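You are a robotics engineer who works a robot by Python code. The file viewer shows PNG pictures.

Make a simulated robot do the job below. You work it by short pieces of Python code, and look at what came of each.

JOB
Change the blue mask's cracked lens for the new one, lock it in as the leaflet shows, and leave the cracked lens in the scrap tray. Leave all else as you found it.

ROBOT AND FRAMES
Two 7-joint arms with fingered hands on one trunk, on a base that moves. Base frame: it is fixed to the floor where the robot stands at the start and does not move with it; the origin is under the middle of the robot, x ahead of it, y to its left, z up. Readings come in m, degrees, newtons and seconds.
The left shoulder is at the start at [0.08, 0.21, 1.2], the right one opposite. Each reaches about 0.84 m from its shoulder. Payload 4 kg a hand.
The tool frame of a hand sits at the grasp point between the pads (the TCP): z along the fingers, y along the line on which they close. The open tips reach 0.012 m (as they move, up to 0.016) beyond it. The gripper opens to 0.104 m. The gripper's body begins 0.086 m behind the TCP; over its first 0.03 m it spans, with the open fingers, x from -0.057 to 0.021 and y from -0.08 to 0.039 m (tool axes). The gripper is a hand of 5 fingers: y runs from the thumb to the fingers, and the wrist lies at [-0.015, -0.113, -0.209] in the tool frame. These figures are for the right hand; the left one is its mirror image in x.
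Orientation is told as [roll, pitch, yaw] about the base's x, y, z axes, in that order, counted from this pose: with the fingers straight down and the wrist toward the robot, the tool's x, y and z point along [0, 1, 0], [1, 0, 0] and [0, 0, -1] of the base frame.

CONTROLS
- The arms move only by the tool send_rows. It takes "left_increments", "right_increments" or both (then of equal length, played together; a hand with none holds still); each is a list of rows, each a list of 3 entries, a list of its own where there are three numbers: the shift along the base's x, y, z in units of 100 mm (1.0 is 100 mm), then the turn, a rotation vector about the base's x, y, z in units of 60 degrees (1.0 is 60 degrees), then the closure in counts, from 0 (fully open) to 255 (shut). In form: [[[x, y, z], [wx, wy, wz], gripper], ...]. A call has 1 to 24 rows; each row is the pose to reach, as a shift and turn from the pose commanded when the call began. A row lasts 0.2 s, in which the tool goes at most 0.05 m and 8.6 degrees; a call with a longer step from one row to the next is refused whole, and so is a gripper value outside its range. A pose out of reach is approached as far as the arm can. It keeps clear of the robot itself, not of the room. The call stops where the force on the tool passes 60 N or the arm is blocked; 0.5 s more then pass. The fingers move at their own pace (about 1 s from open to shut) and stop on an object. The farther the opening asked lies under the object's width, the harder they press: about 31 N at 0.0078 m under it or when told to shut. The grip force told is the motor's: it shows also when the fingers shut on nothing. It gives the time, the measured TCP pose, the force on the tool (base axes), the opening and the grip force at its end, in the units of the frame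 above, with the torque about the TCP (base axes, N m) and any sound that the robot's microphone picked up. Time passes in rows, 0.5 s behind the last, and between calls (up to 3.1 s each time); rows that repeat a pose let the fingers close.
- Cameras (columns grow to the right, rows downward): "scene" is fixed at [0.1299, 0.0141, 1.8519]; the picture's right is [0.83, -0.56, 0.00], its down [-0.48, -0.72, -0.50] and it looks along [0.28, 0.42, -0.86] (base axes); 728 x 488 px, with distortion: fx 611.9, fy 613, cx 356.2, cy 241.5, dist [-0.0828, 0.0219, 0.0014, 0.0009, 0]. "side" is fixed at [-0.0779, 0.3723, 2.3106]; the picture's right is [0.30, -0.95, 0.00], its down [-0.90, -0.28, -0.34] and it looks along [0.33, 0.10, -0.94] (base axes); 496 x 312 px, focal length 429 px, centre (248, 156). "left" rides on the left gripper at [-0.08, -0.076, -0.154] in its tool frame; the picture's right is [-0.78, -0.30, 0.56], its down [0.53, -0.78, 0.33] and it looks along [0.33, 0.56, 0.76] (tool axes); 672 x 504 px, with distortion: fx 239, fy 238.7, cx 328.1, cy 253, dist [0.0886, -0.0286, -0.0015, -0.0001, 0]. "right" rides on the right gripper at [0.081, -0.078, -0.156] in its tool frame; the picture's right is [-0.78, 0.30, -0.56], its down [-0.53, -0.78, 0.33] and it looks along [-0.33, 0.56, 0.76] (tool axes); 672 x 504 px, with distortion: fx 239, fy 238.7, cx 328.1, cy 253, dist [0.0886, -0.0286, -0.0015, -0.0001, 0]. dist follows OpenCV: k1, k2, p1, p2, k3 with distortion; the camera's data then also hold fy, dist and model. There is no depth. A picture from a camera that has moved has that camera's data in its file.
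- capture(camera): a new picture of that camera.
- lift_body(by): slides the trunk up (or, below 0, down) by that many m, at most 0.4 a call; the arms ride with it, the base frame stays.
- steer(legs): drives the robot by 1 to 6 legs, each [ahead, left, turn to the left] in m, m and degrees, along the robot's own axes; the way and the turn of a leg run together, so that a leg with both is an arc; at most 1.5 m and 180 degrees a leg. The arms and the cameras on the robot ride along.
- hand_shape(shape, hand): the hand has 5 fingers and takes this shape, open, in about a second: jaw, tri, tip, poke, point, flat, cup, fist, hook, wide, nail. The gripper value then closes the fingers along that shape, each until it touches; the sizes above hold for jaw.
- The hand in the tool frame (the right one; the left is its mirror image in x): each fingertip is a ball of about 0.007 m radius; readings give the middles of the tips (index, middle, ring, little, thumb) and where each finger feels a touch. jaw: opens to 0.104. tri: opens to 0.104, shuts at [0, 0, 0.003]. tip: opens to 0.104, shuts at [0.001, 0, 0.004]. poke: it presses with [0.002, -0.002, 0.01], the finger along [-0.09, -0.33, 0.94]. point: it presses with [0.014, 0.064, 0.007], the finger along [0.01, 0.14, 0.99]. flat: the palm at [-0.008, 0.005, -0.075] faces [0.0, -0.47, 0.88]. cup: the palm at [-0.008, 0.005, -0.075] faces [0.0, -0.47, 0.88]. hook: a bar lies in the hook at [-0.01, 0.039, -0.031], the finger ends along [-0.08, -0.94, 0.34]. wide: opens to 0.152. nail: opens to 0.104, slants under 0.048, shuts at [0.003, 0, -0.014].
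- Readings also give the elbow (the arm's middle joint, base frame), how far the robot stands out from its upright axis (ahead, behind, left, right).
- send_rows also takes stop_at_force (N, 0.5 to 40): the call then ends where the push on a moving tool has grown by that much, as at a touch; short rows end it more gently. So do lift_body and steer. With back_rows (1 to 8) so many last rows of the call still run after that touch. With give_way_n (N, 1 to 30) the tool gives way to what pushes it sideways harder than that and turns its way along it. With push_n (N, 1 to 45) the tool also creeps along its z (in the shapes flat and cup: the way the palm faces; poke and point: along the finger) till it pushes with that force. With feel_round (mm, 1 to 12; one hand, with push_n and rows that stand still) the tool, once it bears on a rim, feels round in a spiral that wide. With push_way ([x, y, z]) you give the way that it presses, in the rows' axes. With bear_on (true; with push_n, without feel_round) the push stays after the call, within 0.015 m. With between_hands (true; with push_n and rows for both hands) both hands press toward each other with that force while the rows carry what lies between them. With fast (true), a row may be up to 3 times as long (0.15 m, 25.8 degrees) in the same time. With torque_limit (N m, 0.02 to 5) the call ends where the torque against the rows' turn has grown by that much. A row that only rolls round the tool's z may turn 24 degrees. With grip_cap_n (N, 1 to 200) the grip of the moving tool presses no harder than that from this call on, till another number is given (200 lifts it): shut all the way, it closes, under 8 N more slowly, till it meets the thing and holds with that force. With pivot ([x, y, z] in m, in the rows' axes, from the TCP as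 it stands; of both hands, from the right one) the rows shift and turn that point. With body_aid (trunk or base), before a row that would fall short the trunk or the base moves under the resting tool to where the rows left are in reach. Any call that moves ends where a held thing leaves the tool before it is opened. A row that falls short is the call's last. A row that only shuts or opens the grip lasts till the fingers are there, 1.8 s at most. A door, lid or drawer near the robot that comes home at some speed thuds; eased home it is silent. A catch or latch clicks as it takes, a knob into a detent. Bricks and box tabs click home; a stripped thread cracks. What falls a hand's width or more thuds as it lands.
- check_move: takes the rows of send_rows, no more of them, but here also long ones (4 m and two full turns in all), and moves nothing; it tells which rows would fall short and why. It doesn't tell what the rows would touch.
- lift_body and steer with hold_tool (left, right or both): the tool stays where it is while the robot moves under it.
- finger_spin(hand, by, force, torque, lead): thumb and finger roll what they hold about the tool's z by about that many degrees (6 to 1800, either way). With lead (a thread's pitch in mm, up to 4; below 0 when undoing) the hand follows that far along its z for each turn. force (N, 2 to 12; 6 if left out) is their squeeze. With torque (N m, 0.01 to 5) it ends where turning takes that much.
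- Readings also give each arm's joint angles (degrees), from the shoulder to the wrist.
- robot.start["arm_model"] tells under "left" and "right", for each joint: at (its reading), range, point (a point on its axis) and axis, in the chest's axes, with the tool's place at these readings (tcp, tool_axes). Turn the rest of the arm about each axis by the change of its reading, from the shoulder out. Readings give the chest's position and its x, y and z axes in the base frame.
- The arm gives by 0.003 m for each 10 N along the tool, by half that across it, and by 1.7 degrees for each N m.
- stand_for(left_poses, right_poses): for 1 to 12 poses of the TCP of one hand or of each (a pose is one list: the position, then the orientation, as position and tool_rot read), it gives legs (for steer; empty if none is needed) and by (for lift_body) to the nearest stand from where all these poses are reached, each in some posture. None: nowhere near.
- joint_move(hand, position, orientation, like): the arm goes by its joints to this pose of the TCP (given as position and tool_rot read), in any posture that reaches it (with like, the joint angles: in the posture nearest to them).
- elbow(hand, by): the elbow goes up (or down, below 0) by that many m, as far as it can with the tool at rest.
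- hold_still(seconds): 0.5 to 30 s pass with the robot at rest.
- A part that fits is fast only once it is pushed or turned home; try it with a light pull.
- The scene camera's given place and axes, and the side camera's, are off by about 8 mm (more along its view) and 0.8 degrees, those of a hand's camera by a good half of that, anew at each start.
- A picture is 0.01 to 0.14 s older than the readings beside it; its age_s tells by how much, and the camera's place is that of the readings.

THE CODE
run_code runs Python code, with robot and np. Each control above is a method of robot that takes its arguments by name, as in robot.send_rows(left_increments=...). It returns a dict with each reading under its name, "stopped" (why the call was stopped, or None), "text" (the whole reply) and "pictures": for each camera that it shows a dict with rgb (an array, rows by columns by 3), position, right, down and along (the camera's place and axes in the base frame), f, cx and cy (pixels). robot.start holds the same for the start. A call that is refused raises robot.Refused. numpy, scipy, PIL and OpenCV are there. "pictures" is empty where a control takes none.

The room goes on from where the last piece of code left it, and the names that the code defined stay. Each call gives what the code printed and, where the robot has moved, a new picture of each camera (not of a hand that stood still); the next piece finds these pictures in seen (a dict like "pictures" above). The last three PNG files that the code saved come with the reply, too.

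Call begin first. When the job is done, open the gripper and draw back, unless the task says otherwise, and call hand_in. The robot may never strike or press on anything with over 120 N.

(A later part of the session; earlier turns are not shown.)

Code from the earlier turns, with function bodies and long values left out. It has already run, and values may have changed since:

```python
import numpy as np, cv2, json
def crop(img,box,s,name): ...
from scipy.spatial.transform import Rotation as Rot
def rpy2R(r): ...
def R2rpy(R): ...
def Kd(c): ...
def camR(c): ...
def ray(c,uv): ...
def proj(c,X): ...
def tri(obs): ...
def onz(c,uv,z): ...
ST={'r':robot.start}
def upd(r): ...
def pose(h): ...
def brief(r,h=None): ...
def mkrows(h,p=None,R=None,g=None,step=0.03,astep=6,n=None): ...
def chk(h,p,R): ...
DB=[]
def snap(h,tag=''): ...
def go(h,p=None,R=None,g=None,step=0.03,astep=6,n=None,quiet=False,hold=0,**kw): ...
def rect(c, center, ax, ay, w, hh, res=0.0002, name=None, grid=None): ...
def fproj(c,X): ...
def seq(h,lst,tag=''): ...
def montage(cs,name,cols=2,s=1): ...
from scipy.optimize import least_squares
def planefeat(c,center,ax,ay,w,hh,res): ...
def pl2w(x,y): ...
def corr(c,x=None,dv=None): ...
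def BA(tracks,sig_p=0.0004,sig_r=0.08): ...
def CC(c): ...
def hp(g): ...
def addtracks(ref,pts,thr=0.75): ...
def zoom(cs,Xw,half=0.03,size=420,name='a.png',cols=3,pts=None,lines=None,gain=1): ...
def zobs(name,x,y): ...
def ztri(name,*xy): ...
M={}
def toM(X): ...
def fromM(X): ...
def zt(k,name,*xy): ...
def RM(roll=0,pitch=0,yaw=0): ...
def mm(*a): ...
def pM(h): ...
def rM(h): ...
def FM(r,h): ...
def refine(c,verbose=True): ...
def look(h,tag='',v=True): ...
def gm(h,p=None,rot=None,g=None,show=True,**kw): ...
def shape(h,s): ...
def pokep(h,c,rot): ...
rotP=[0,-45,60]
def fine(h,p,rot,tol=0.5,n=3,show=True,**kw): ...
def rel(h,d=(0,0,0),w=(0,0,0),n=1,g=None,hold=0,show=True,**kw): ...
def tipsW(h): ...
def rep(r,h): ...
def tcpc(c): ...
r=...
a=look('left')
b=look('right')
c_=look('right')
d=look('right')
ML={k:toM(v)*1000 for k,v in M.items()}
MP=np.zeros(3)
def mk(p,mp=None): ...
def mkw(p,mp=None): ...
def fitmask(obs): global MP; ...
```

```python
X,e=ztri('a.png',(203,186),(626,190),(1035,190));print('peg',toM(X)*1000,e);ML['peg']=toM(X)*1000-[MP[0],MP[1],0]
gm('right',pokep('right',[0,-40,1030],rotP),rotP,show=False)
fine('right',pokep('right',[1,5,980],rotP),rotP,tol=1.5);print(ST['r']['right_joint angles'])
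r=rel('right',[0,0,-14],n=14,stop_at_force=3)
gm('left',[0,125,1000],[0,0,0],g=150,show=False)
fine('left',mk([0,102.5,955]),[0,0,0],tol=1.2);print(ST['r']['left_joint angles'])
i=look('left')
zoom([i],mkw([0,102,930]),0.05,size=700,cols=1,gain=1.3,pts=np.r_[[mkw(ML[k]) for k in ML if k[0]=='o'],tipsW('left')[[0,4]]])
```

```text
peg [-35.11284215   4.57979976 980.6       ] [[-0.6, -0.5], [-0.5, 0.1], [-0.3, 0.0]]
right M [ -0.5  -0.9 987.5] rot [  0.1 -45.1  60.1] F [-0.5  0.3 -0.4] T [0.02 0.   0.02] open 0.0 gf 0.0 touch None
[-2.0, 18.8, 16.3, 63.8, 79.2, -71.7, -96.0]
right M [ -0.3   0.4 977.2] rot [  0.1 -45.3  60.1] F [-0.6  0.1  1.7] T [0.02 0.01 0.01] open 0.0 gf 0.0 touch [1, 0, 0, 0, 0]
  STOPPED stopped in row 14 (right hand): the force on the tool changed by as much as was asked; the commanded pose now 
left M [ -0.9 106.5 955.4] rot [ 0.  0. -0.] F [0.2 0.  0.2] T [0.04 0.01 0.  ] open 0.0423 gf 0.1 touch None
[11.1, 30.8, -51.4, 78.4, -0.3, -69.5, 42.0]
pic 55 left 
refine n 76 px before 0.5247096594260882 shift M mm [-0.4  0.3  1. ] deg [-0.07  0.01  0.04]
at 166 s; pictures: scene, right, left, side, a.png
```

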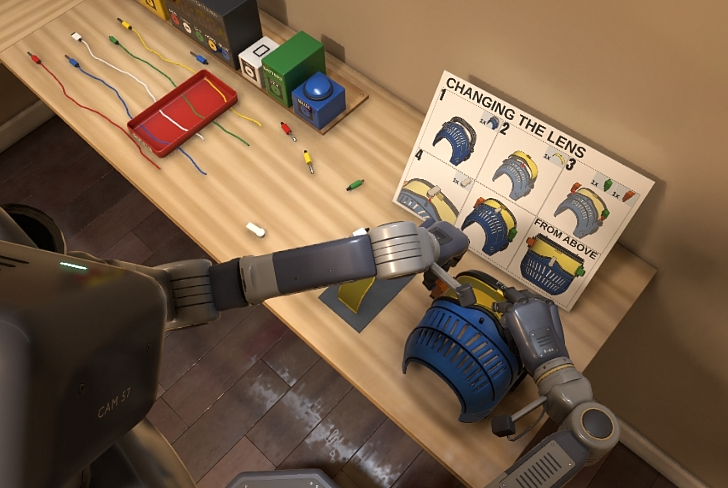

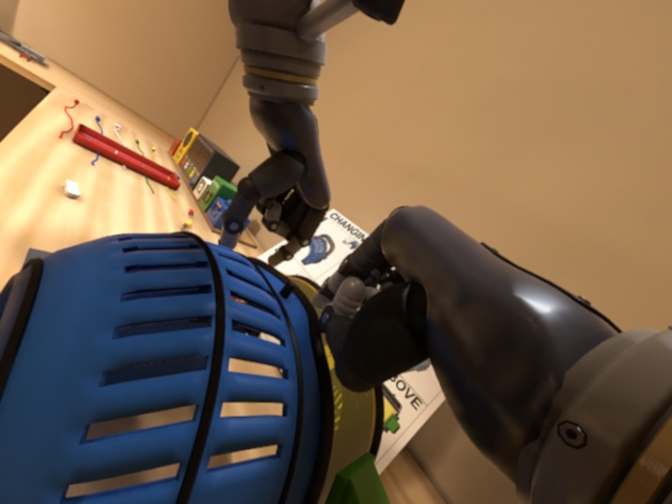

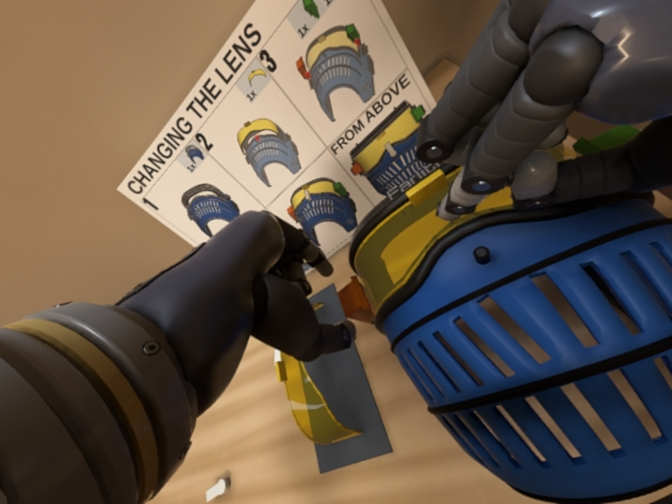

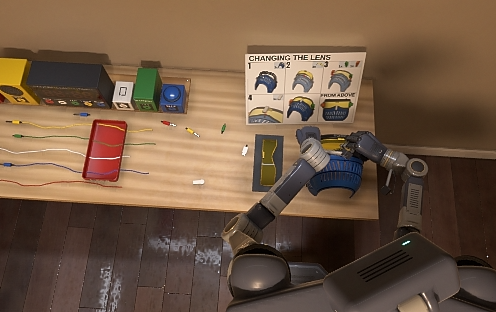

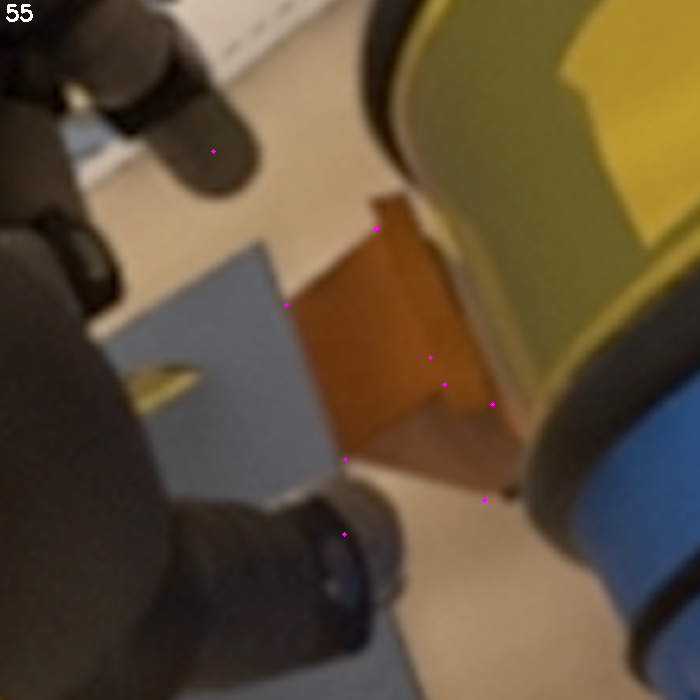

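```python
r=rel('left',[0.3,0.5,-32.5],n=12,g=162,stop_at_force=3)
if not r['stopped']:
    r=rel('left',g=255,hold=3,grip_cap_n=20)
    print((toM(tipsW('left'))*1000).round(1)[[0,4]])
    i=look('left');iog=i
    r=rel('right',[0,0,-1.0],hold=3)
    for k in range(5):
        r=rel('left',[0,0,1.2],hold=3);rep(r,'right')
        if 'heard' in r: break
    i2=look('left')
    zoom([i,i2],mkw([0,102,925]),0.05,size=600,cols=2,gain=1.5,pts=np.r_[[mkw(ML[k]) for k in ML if k[0]=='o']])
```

```text
left M [  1.  106.  923.1] rot [ 0.  0. -0.] F [ 0.2 -0.3 -1.4] T [ 0.03 -0.01  0.02] open 0.0387 gf 0.1 touch None
left M [  1.  106.4 922.8] rot [ 0.  -0.1 -0. ] F [ 0.7  0.1 -0.1] T [ 0.02 -0.   -0.02] open 0.02 gf 20.6 touch [1, 0, 0, 0, 1]
[[ 17.4 106.5 919. ]
 [-17.6 105.9 921.2]]
pic 56 left 
refine n 65 px before 0.530513840276987 shift M mm [-0.6  0.8  1. ] deg [-0.05 -0.01  0.06]
right M [ -0.5   0.6 976.8] rot [  0.1 -45.3  60.1] F [0.2 0.3 2. ] T [-0.02 -0.04  0.03] open 0.0 gf 0.0 touch [1, 0, 0, 0, 0]
left M [  0.7 107.1 923.8] rot [ 0.  0. -0.] F [ 0.4 -0.2 -1.8] T [-0.    0.02  0.02] open 0.02 gf 20.3 touch [1, 0, 0, 0, 1]
right M [  0.1   0.4 976.8] rot [  0.1 -45.4  60.1] F [0.2 1.4 3.5] T [ 0.    0.01 -0.01] open 0.0 gf 0.1 touch [1, 0, 0, 0, 0]
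left M [  0.8 107.3 924.1] rot [-0.1  0.  -0. ] F [-0.7 -2.  -2.3] T [-0.01  0.01 -0.02] open 0.0199 gf 20.0 touch [1, 0, 0, 0, 1]
right M [  1.3  -1.2 978.3] rot [  0.  -45.3  60.2] F [1.2 2.6 5. ] T [ 0.01 -0.   -0.02] open 0.0 gf 0.1 touch [1, 0, 0, 0, 0]
left M [  0.  107.1 925.5] rot [-0.1  0.  -0. ] F [-0.6 -2.8 -4. ] T [ 0.01  0.01 -0.02] open 0.0199 gf 19.8 touch [1, 0, 0, 0, 1]
right M [  0.9   0.  978.2] rot [ -0.  -45.5  60.2] F [1.8 2.4 6.5] T [ 0.02 -0.   -0.02] open 0.0 gf 0.1 touch [1, 0, 0, 0, 0]
left M [ -0.6 106.3 926. ] rot [ 0.   0.  -0.1] F [-0.6 -3.4 -6.1] T [ 0.04 -0.03 -0.05] open 0.0189 gf 20.0 touch [1, 0, 0, 0, 1]
right M [  0.8  -0.3 978.7] rot [ -0.  -45.5  60.2] F [1.2 2.  7.3] T [ 0.06 -0.01  0.01] open 0.0 gf 0.2 touch [1, 0, 0, 0, 0]
left M [ -0.8 106.3 928. ] rot [ 0.   0.  -0.1] F [-0.2 -3.5 -6.4] T [ 0.01 -0.02 -0.05] open 0.0188 gf 20.6 touch [1, 0, 0, 0, 1]
right M [  1.2  -1.2 980.3] rot [ -0.  -45.5  60.2] F [1.  1.4 8.2] T [0.04 0.06 0.02] open 0.0 gf 0.1 touch [1, 0, 0, 0, 0]
pic 57 left 
refine n 65 px before 0.23615853497002512 shift M mm [-0.5  0.6  0. ] deg [-0.   -0.03  0.1 ]
at 177 s; pictures: scene, left, side, a.png
```

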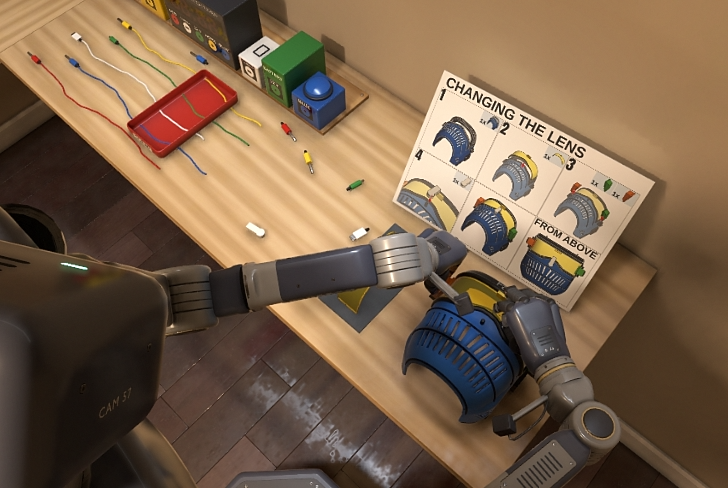

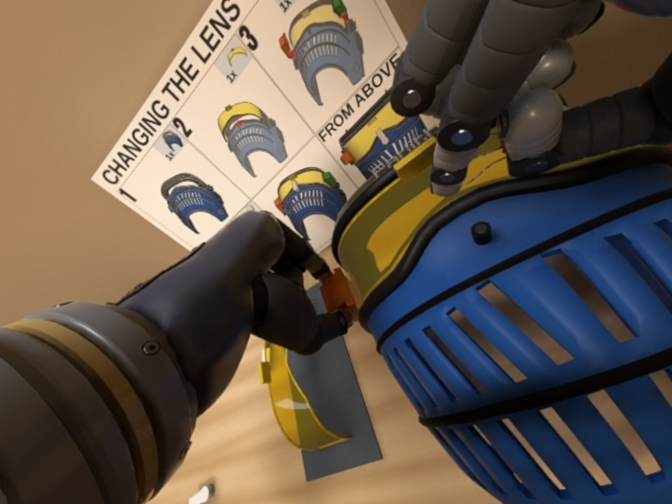

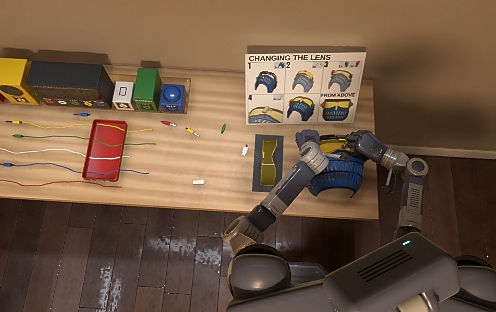

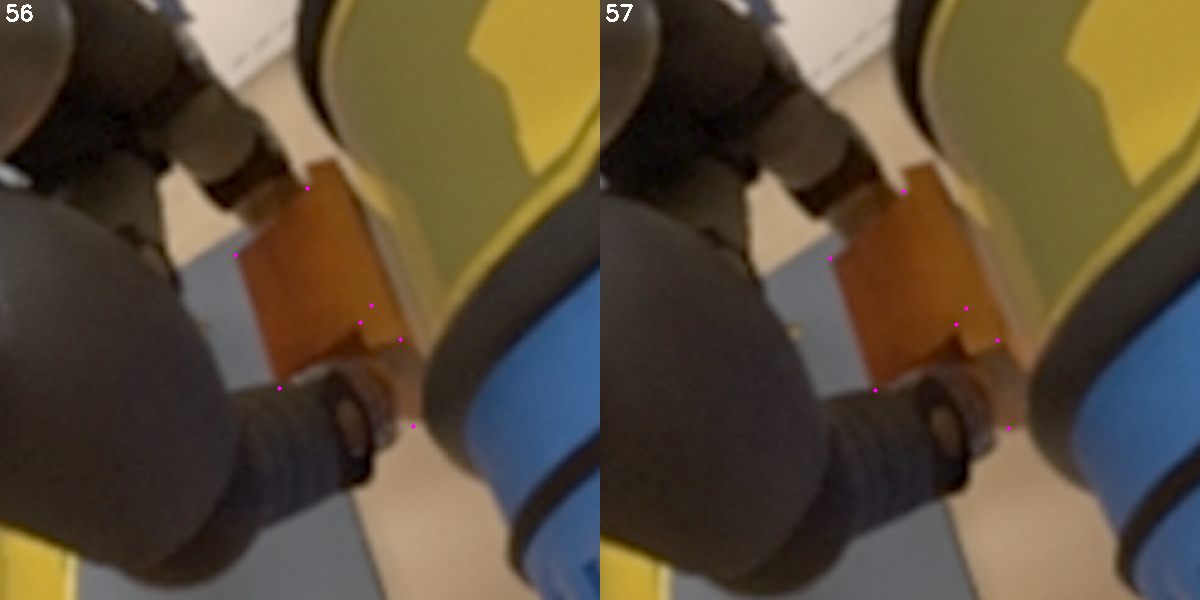

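```python
for k in range(4):
    r=rel('right',[0,0,-1.2],hold=3);rep(r,'left')
    if 'heard' in r: break
    r=rel('left',[0,0,0.7],hold=2);rep(r,'right')
    if 'heard' in r: break
i2=look('left')
zoom([iog,i2],mkw([0,102,925]),0.05,size=600,cols=2,gain=1.5,pts=np.r_[[mkw(ML[k]) for k in ML if k[0]=='o']])
```

```text
right M [  0.8  -1.2 980.1] rot [ -0.  -45.5  60.2] F [1.7 1.8 8.8] T [ 0.06  0.02 -0.03] open 0.0 gf 0.1 touch [1, 0, 0, 0, 0]
left M [ -1.  106.4 927.9] rot [-0.   0.1 -0. ] F [-0.7 -3.3 -6.7] T [-0.04  0.   -0.03] open 0.0188 gf 20.0 touch [1, 0, 0, 0, 1]
left M [ -1.  106.3 928.2] rot [ 0.   0.1 -0.1] F [-0.9 -3.4 -6.6] T [-0.01 -0.06 -0.02] open 0.0188 gf 20.3 touch [1, 0, 0, 0, 1]
right M [  0.7  -1.4 980.2] rot [ -0.  -45.5  60.2] F [1.8 1.8 8.9] T [0.03 0.02 0.04] open 0.0 gf 0.1 touch [1, 0, 0, 0, 0]
right M [  0.8  -0.9 980. ] rot [  0.1 -45.5  60.2] F [ 0.5  1.5 10.5] T [ 0.04  0.02 -0.02] open 0.0 gf 0.1 touch [1, 0, 0, 0, 0]
left M [ -1.1 106.7 927.9] rot [-0.   0.1 -0. ] F [-0.5 -3.5 -8. ] T [ 0.   -0.02 -0.04] open 0.0187 gf 20.0 touch [1, 0, 0, 0, 1]
left M [ -1.2 106.6 927.8] rot [-0.   0.1 -0. ] F [-0.3 -4.4 -8.5] T [ 0.02 -0.05  0.03] open 0.0187 gf 19.8 touch [1, 0, 0, 0, 1]
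right M [  0.8  -1.  980. ] rot [  0.1 -45.5  60.2] F [ 0.5  1.4 10.7] T [0.03 0.   0.  ] open 0.0 gf 0.0 touch [1, 0, 0, 0, 0]
right M [  1.   -0.9 979.8] rot [  0.  -45.6  60.3] F [-0.6  1.7 12.3] T [0.06 0.07 0.03] open 0.0 gf 0.0 touch [1, 0, 0, 0, 0]
left M [ -1.2 106.8 927.7] rot [ 0.  0. -0.] F [ 0.7 -4.  -8.7] T [ 0.01 -0.08 -0.02] open 0.0187 gf 20.1 touch [1, 0, 0, 0, 1]
left M [ -1.2 106.7 928.2] rot [ 0.  0. -0.] F [ 0.4 -4.7 -9.4] T [-0.01 -0.06  0.03] open 0.0184 gf 20.2 touch [1, 0, 0, 0, 1]
right M [  1.1  -1.1 979.9] rot [  0.  -45.7  60.3] F [-1.1  1.2 12.6] T [ 0.05  0.05 -0.02] open 0.0 gf 0.1 touch [1, 0, 0, 0, 0]
right M [  1.2  -1.2 978.4] rot [  0.  -45.7  60.3] F [-0.7  1.3 13.6] T [ 0.09  0.06 -0.03] open 0.0 gf 0.1 touch [1, 0, 0, 0, 0]
left M [ -2.  107.5 927.2] rot [-0.   0.1 -0. ] F [  0.4  -3.9 -10.3] T [-0.01 -0.06  0.  ] open 0.0184 gf 20.5 touch [1, 0, 0, 0, 1]
left M [ -1.  107.1 928.9] rot [-0.   0.1 -0. ] F [  0.9  -4.7 -10.6] T [-0.   -0.1   0.01] open 0.0184 gf 20.3 touch [1, 0, 0, 0, 1]
right M [  1.3  -1.6 978.6] rot [  0.  -45.7  60.3] F [-1.4  0.8 13.9] T [ 0.08  0.07 -0.01] open 0.0 gf 0.1 touch [1, 0, 0, 0, 0]
pic 58 left 
refine n 65 px before 0.8325900692651128 shift M mm [-1.   1.3  0.6] deg [-0.06  0.02  0.02]
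at 184 s; pictures: scene, side, a.png
```

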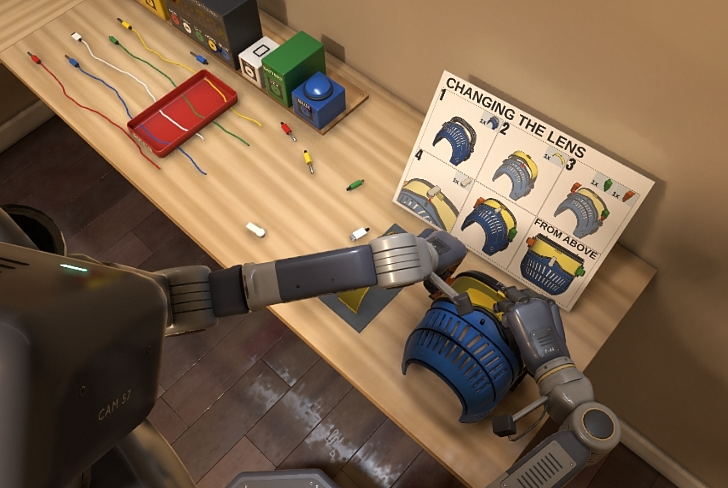

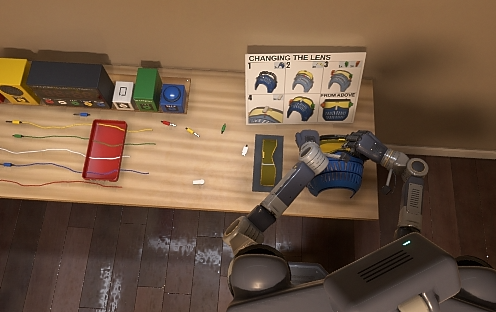

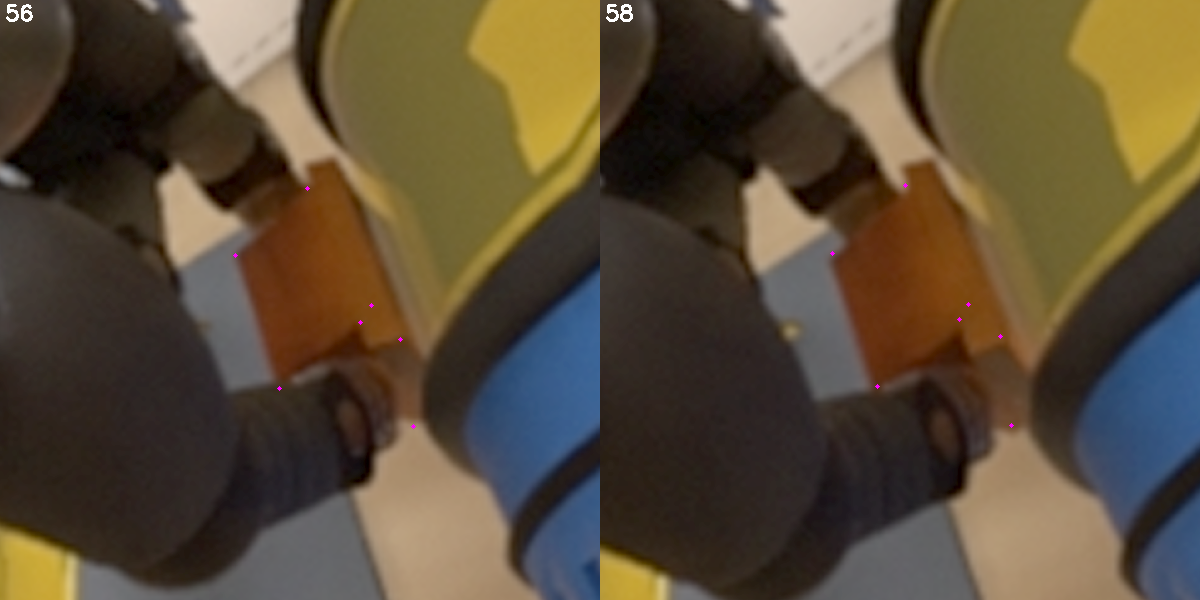

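```python
r=rel('left',[0,-1.0,0],hold=2,grip_cap_n=31)
for k in range(5):
    r=rel('right',[0,0,-1.5],hold=3);rep(r,'left')
    if 'heard' in r: break
    r=rel('left',[0,0,0.7],hold=2);rep(r,'right')
    if 'heard' in r or FM(r,'left')[2]<-17: break
i2=look('left')
zoom([iog,i2],mkw([0,102,925]),0.05,size=600,cols=2,gain=1.5,pts=np.r_[[mkw(ML[k]) for k in ML if k[0]=='o']])
```

```text
left M [ -1.3 105.3 929.1] rot [-0.  -0.1  0.1] F [  0.2  -2.4 -10.5] T [ 0.03 -0.08  0.07] open 0.0155 gf 30.9 touch [1, 0, 0, 0, 1]
right M [ -1.1  -0.5 977.4] rot [ -0.2 -45.8  60.3] F [-0.3 -0.1 15.2] T [ 0.12  0.02 -0.04] open 0.0 gf 0.0 touch [1, 0, 0, 0, 0]
   {'heard': 'pop'}
left M [ -1.1 106.2 934.4] rot [ 0.  -0.4  0.1] F [ 0.3 -0.9 -6.2] T [-0.02 -0.06  0.02] open 0.0142 gf 31.2 touch [1, 0, 0, 0, 1]
   {'heard': 'pop'}
pic 59 left 
refine n 71 px before 0.6586984879693706 shift M mm [-0.5  1.1  1.1] deg [-0.02  0.02  0.06]
at 185 s; pictures: scene, left, side, a.png
```

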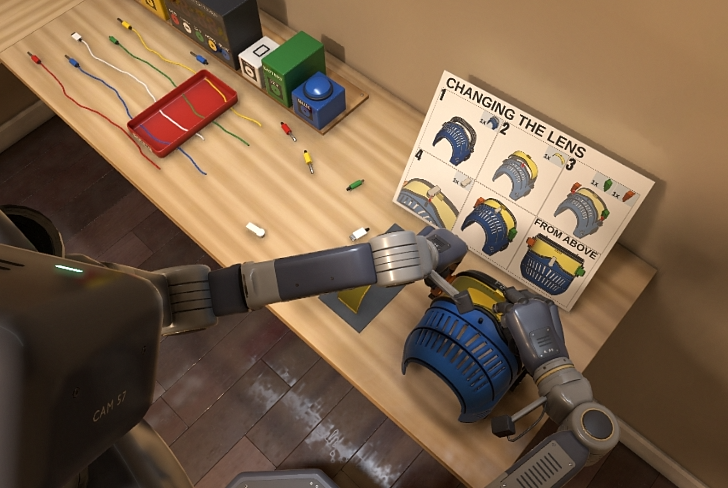

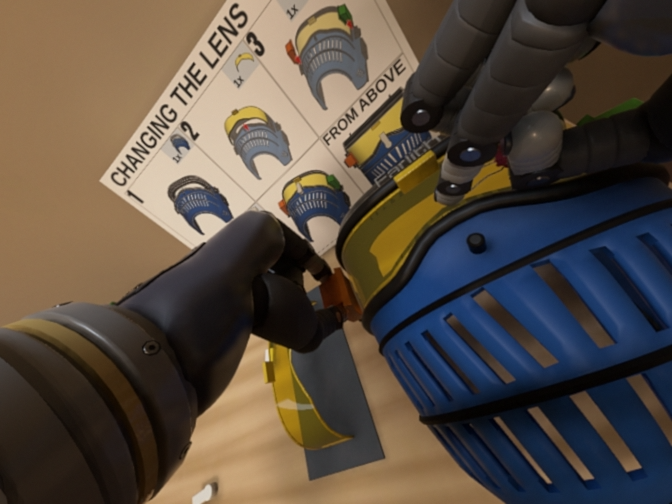

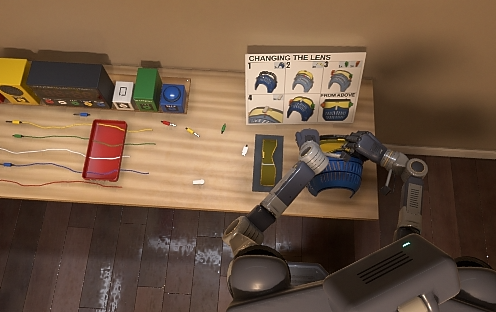

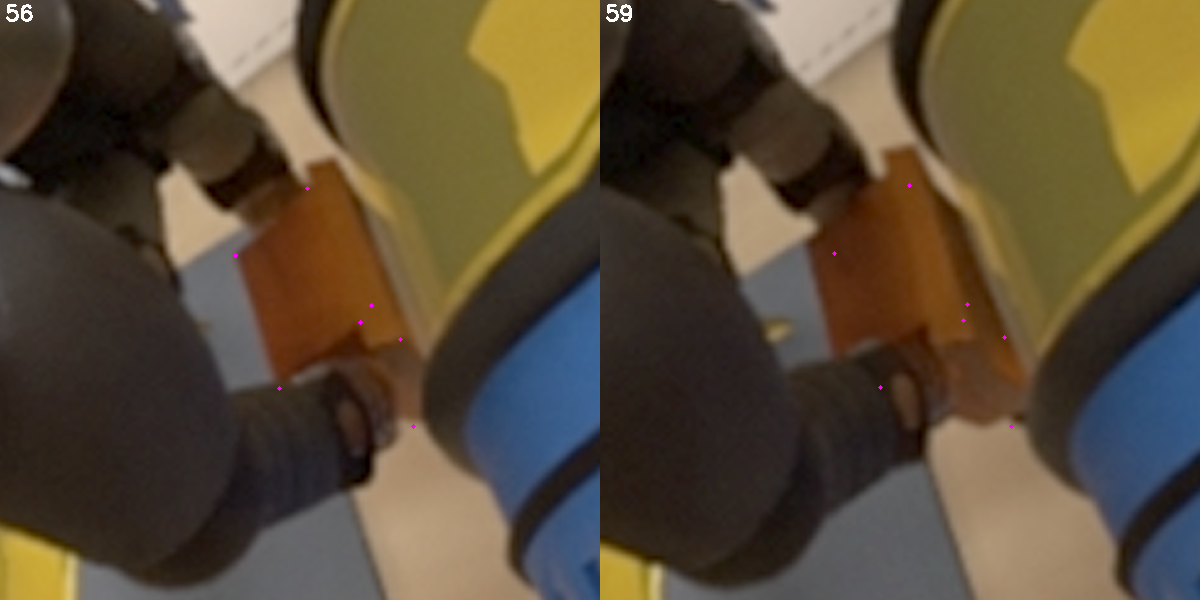

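```python
r=rel('right',[0,0,6],n=3,hold=2);rep(r,'left')
r=rel('left',[0,0,8],n=6,hold=2,grip_cap_n=20,stop_at_force=6)
r=rel('left',[0,0,14],n=7,hold=2,stop_at_force=6)
if not r['stopped']:
    r=rel('right',[0,-5,20],n=3)
    r=rel('left',[0,15,25],n=3)
    gm('right',[-30,-90,1030],rotP)
    gm('left',[0,130,1040],[0,0,0])
    i=look('left');j=look('right')
    zoom([i,j],mm(0,130,1025),0.06,size=600,cols=2,gain=1.5)
```

```text
right M [ -1.5  -0.6 978. ] rot [  0.3 -45.4  59.8] F [1.  0.9 7.5] T [0.06 0.06 0.01] open 0.0 gf 0.1 touch [1, 0, 0, 0, 0]
left M [ -1.8 105.7 933.1] rot [ 0.  -0.2 -0. ] F [ 1.  -0.2  0. ] T [-0.04 -0.05  0.  ] open 0.014 gf 31.3 touch [1, 0, 0, 0, 1]
left M [ -0.2 106.2 940.8] rot [ 0.1 -0.1 -0. ] F [0.3 0.1 0. ] T [0.02 0.   0.  ] open 0.0126 gf 20.2 touch [1, 0, 0, 0, 1]
left M [  1.  107.  953.6] rot [ 0.  -0.1 -0. ] F [-0.1 -0.2 -0. ] T [-0.02 -0.03 -0.03] open 0.0126 gf 20.2 touch [1, 0, 0, 0, 1]
right M [ -0.4  -6.2 995.4] rot [  0.4 -45.1  59.7] F [-0.1  0.   0.5] T [-0.03 -0.02  0.03] open 0.0 gf 0.0 touch None
left M [  0.9 121.9 979.5] rot [0.  0.  0.1] F [ 0.9  0.1 -0.6] T [-0.01  0.05  0.02] open 0.0121 gf 19.9 touch [1, 0, 0, 0, 1]
right M [ -29.6  -90.2 1030.7] rot [ -0.4 -45.   60.3] F [ 0.   0.  -0.1] T [ 0.01 -0.   -0.03] open 0.0 gf 0.1 touch None
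left M [   0.4  129.1 1039.6] rot [0.1 0.  0.1] F [ 0.5  0.3 -1.5] T [ 0.   -0.02  0.02] open 0.0122 gf 19.8 touch [1, 0, 0, 0, 1]
pic 60 left 
refine n 86 px before 0.4964242950817979 shift M mm [-0.6 -0.2 -0.1] deg [ 0.04 -0.08  0.09]
pic 61 right 
refine n 13 px before 1.036957139750201 shift M mm [ 1.  -1.1 -0.1] deg [0.   0.05 0.2 ]
at 196 s; pictures: scene, right, left, side, a.png
```

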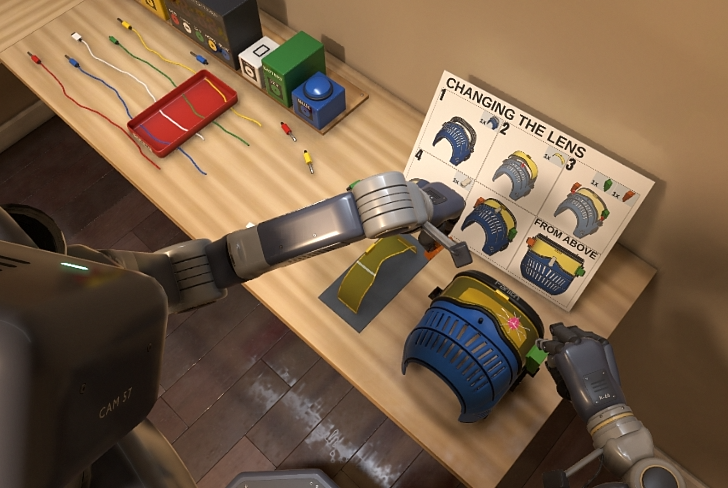

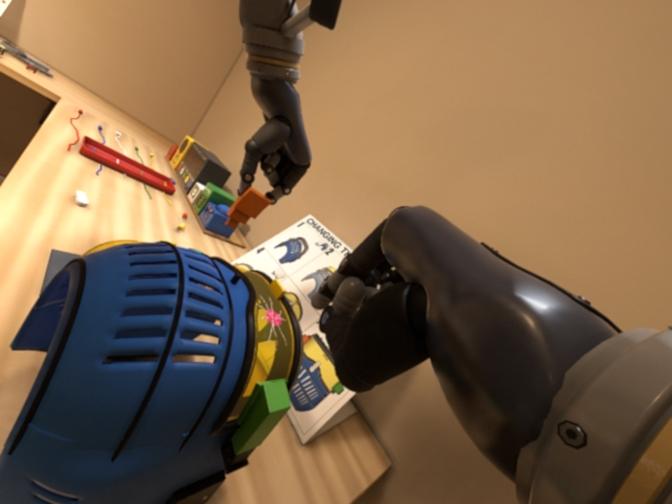

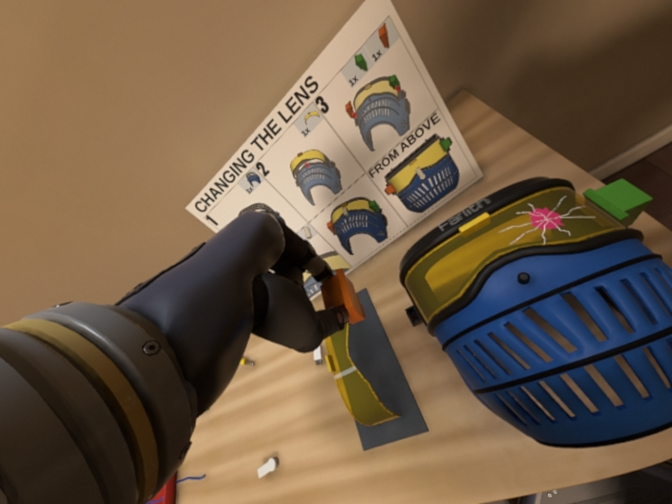

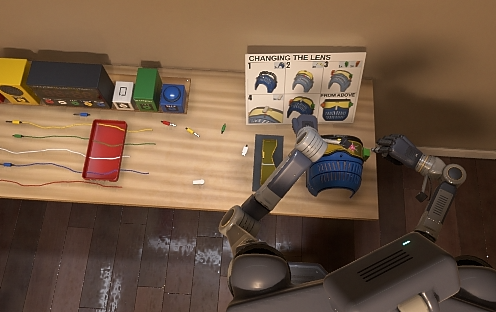

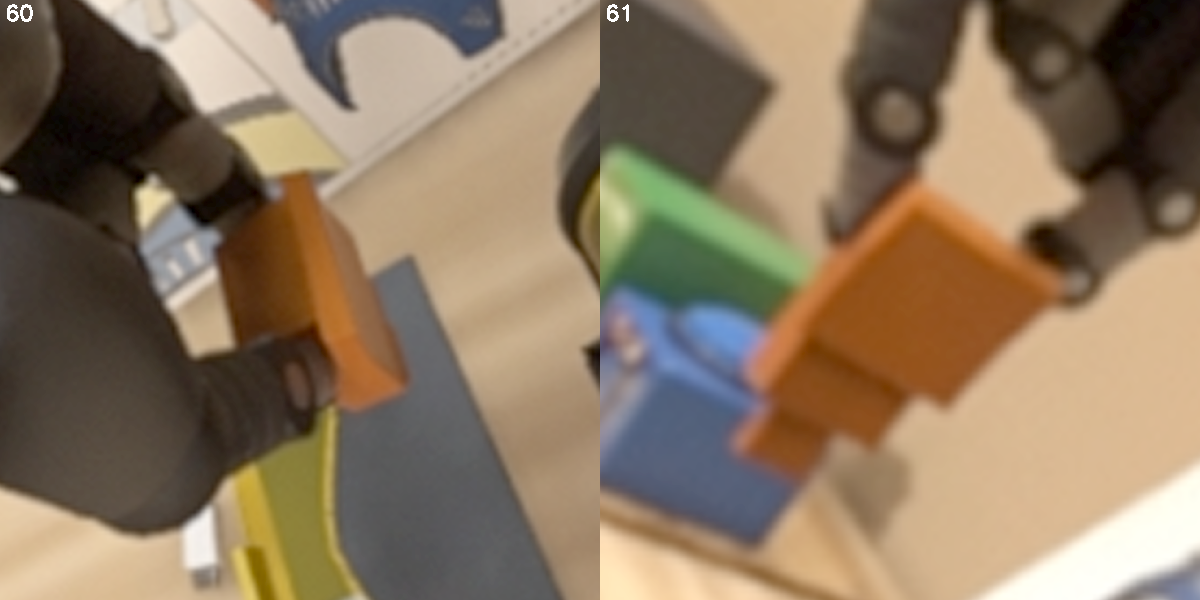

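```python
r=ST['r'];print(r['left_fingertips'],r['left_touch'])
gm('right',[-10,-40,1060],[0,-55,40]);j1=look('right')
gm('right',[20,10,1050],[0,-60,15]);j2=look('right')
print((toM(DB[j2]['position'])*1000).round(0))
r=ST['r'];print(r['left_fingertips'],r['left_touch'],r['left_opening'])
i=look('left')
zoom([i,61,j1,j2],mm(0,128,1020),0.05,size=600,cols=2,gain=1.5)
```

```text
[[-0.0002, 0.0121, 0.0046], [0.0082, -0.0018, -0.0588], [0.0247, -0.0039, -0.0656], [0.0372, -0.0046, -0.0696], [0.0016, -0.0156, 0.002]] [[-0.0011, 0.0122, 0.0041], None, None, None, [0.0009, -0.0144, 0.0017]]
right M [ -10.3  -38.3 1060.5] rot [ -0.2 -55.2  40.3] F [-0.3  0.1 -0.9] T [-0.02 -0.04  0.01] open 0.0 gf 0.0 touch None
pic 62 right 
refine n 52 px before 0.3356226331703708 shift M mm [ 0.2  0.8 -0.3] deg [-0.13 -0.16  0.08]
right M [  19.7    9.2 1049.6] rot [ -0.  -59.5  15. ] F [-0.7  0.1  1.4] T [-0.02  0.   -0.01] open 0.0 gf 0.1 touch None
pic 63 right 
refine n 59 px before 0.4349442070987779 shift M mm [ 0.4  0.4 -0.1] deg [-0.07 -0.14  0.1 ]
[-170.   42. 1063.]
[[-0.0014, 0.0126, 0.0049], [0.0082, -0.0018, -0.0588], [0.0247, -0.0039, -0.0656], [0.0372, -0.0046, -0.0696], [-0.0021, -0.0148, 0.0025]] [[-0.002, 0.0119, 0.0041], None, None, None, [-0.0014, -0.0142, 0.0016]] 0.0127
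pic 64 left 
refine n 86 px before 0.36075211942103275 shift M mm [-0.2 -0.1  0.2] deg [-0.06 -0.11 -0.02]
at 202 s; pictures: scene, right, side, a.png
```

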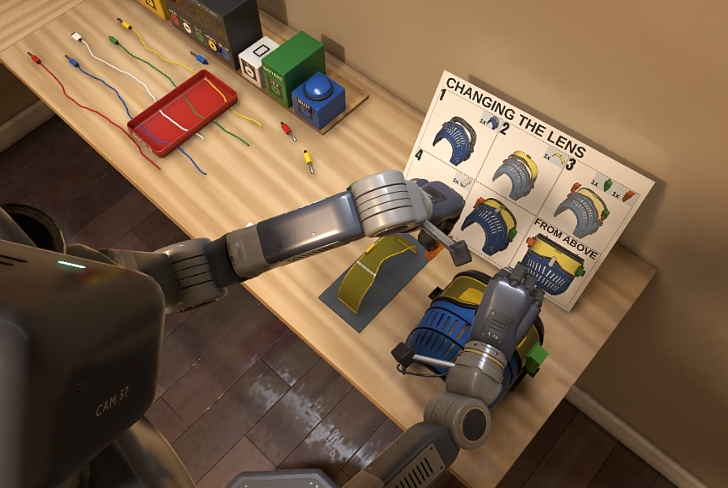

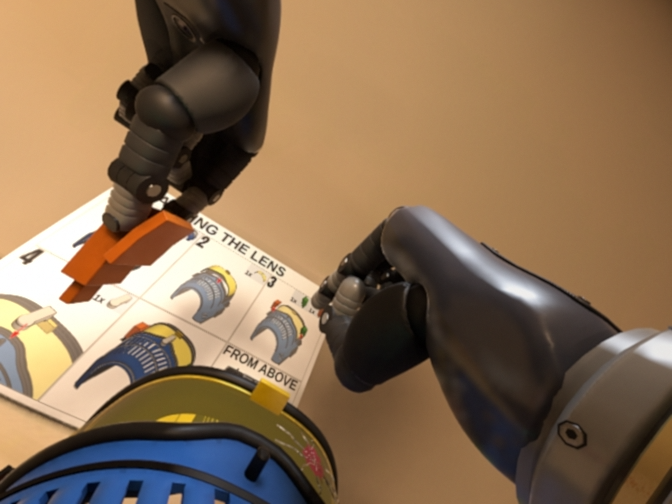

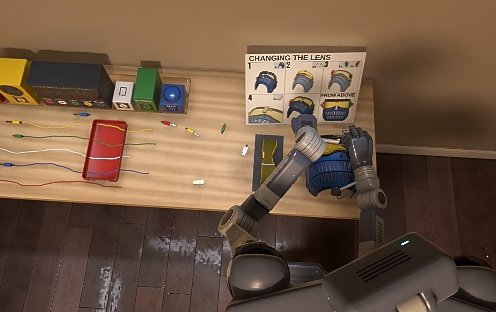

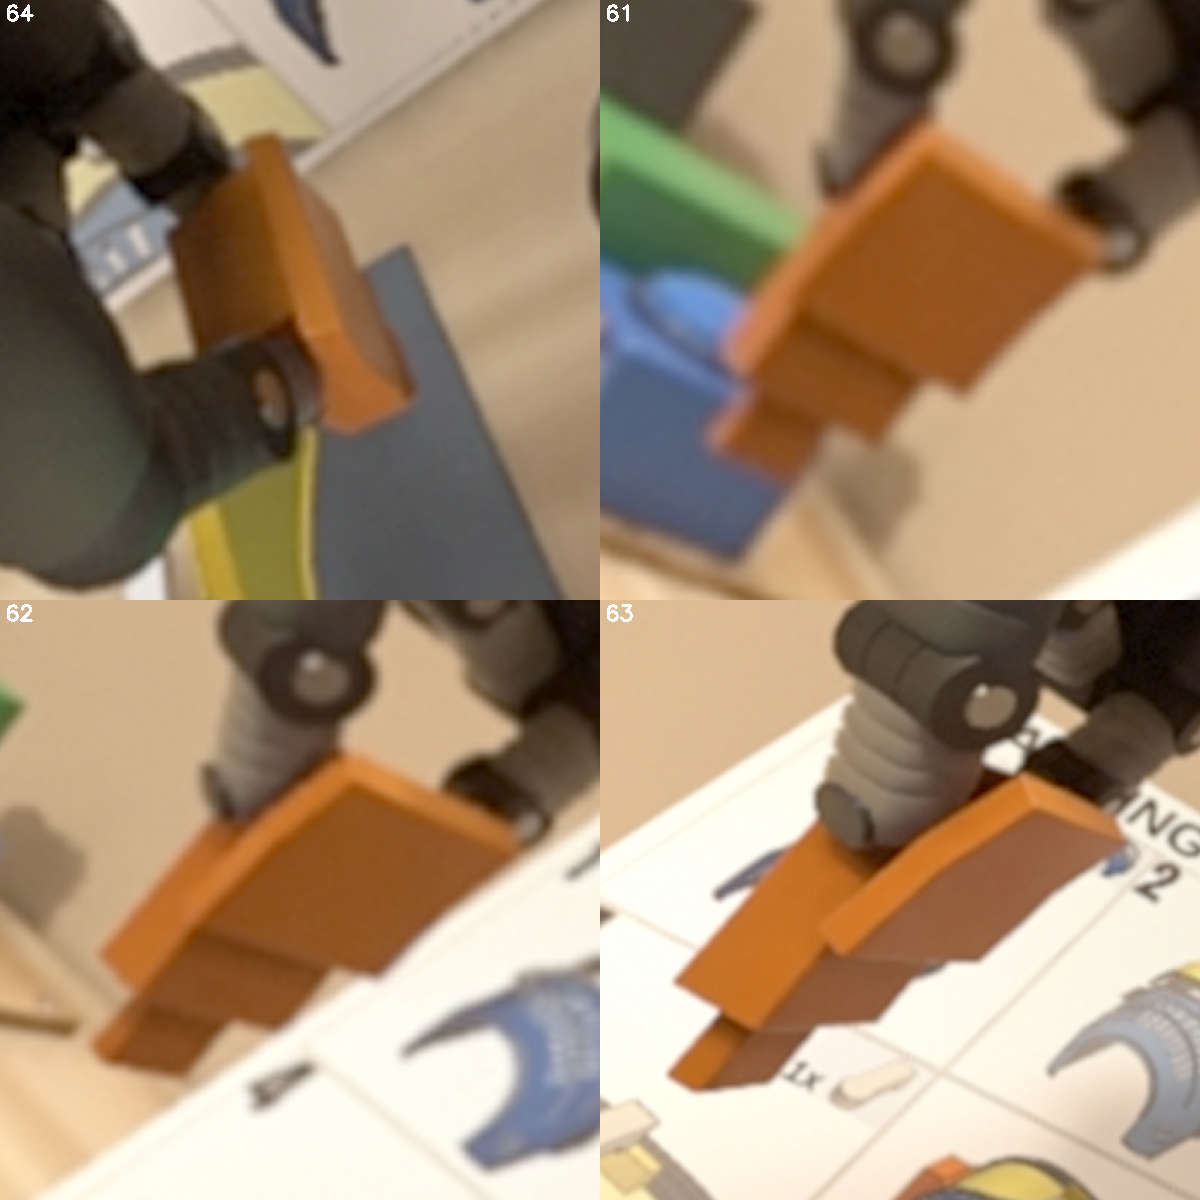

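```python
Kp={}
def zk(k,name,*xy):
    X,e=ztri(name,*xy);Kp[k]=toM(X)*1000;print(k,Kp[k].round(1),np.abs(e).max())
zk('FTRO','a.png',(1027,775),(343,752),(927,117),(303,341))
zk('FTRI','a.png',(1035,812),(352,785),(928,155),(328,333))
zk('FTFI','a.png',(1125,842),(522,848),(1097,262),(275,134))
zk('FBRI','a.png',(838,955),(192,928),(797,308),(413,397))
zk('FBFI','a.png',(977,961),(380,976),(965,396))
zk('BOR','a.png',(677,981),(99,956),(720,350),(347,434))
zk('BIR','a.png',(752,1029),(137,999),(747,388))
zk('BIF','a.png',(875,1020),(275,1027),(875,444))
zk('TOR','a.png',(669,1076),(93,1048),(705,435))
zk('TIR','a.png',(698,1091),(107,1062),(715,449))
zk('TIF','a.png',(772,1080),(187,1074),(793,483))
r=rel('left',hold=3,grip_cap_n=8);print(r['left_fingertips'])
j=look('right')
zoom([63,j],mm(0,128,1020),0.05,size=500,cols=2,gain=1.5)
```

```text
FTRO [ -19.5  115.6 1050.3] 4.0
FTRI [ -17.9  112.7 1046.1] 4.3
FTFI [  13.9  110.4 1046.4] 0.9
FBRI [ -20.2  118.6 1014.2] 1.5
FBFI [  12.9  118.4 1013.9] 0.8
BOR [-15.4 137.8 998.2] 2.7
BIR [-14.7 125.7 997.3] 1.4
BIF [  7.4 123.7 998.2] 1.0
TOR [-12.1 131.9 985. ] 0.8
TIR [-11.8 127.8 984.9] 0.7
TIF [  2.1 128.1 984.6] 1.0
left M [  -0.7  130.1 1040.6] rot [0.  0.  0.1] F [ 0.1 -0.2 -0.1] T [ 0.02  0.03 -0.01] open 0.0144 gf 7.9 touch [1, 0, 0, 0, 1]
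[[-0.0003, 0.0129, 0.0042], [0.0082, -0.0018, -0.0588], [0.0247, -0.0039, -0.0656], [0.0372, -0.0046, -0.0696], [-0.0023, -0.0158, 0.0025]]
pic 65 right 
refine n 61 px before 0.4509355999439799 shift M mm [ 0.2  0.3 -0.1] deg [-0.06 -0.14  0.12]
at 203 s; pictures: scene, side, a.png
```

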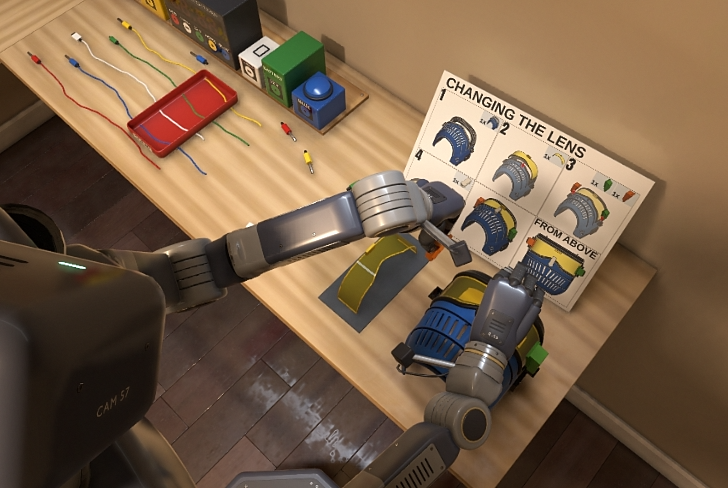

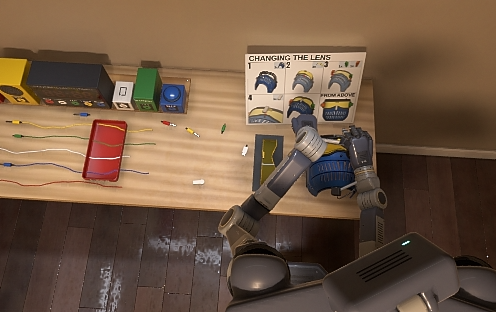

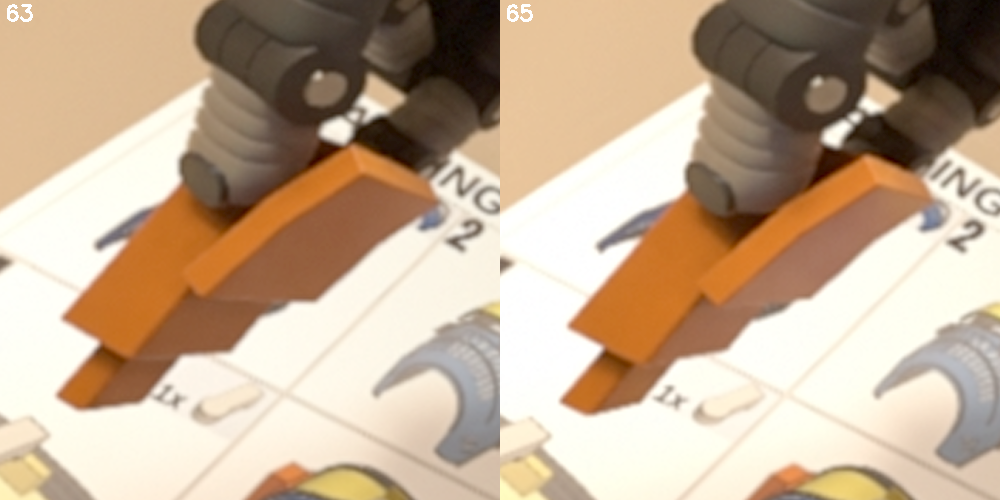

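```python
gm('right',[-40,-160,1080],[0,-30,20],show=False)
gm('left',[-60,330,1020],[10,0,0],show=False)
gm('left',[-90,405,930],[50,0,0],astep=4);print(ST['r']['left_joint angles'])
gm('left',[-90,405,835],[50,0,0],step=0.015);print(ST['r']['left_joint angles'])
i=look('left',v=False);print('cam',(toM(DB[i]['position'])*1000).round(0))
s=snap('scene')
zoom([i,s],mm(-90,420,815),0.07,size=600,cols=2,gain=1.3)
```

```text
left M [-89.8 405.9 928. ] rot [49.9  0.3 -0.1] F [-0.7  0.4  0.1] T [-0.04  0.   -0.01] open 0.0136 gf 7.4 touch [1, 0, 0, 0, 1]
[49.8, -2.2, -51.5, 88.7, -53.7, -52.6, 3.5]
left M [-88.3 403.7 835.3] rot [49.7 -0.3  0.2] F [ 0.4 -0.1 -0.1] T [-0.02 -0.01  0.01] open 0.0136 gf 7.9 touch [1, 0, 0, 0, 1]
[46.4, 1.6, -52.1, 68.3, -65.4, -46.1, 27.1]
pic 66 left 
cam [-165.  234.  871.]
pic 67 scene
at 212 s; pictures: scene, right, left, side, a.png
```

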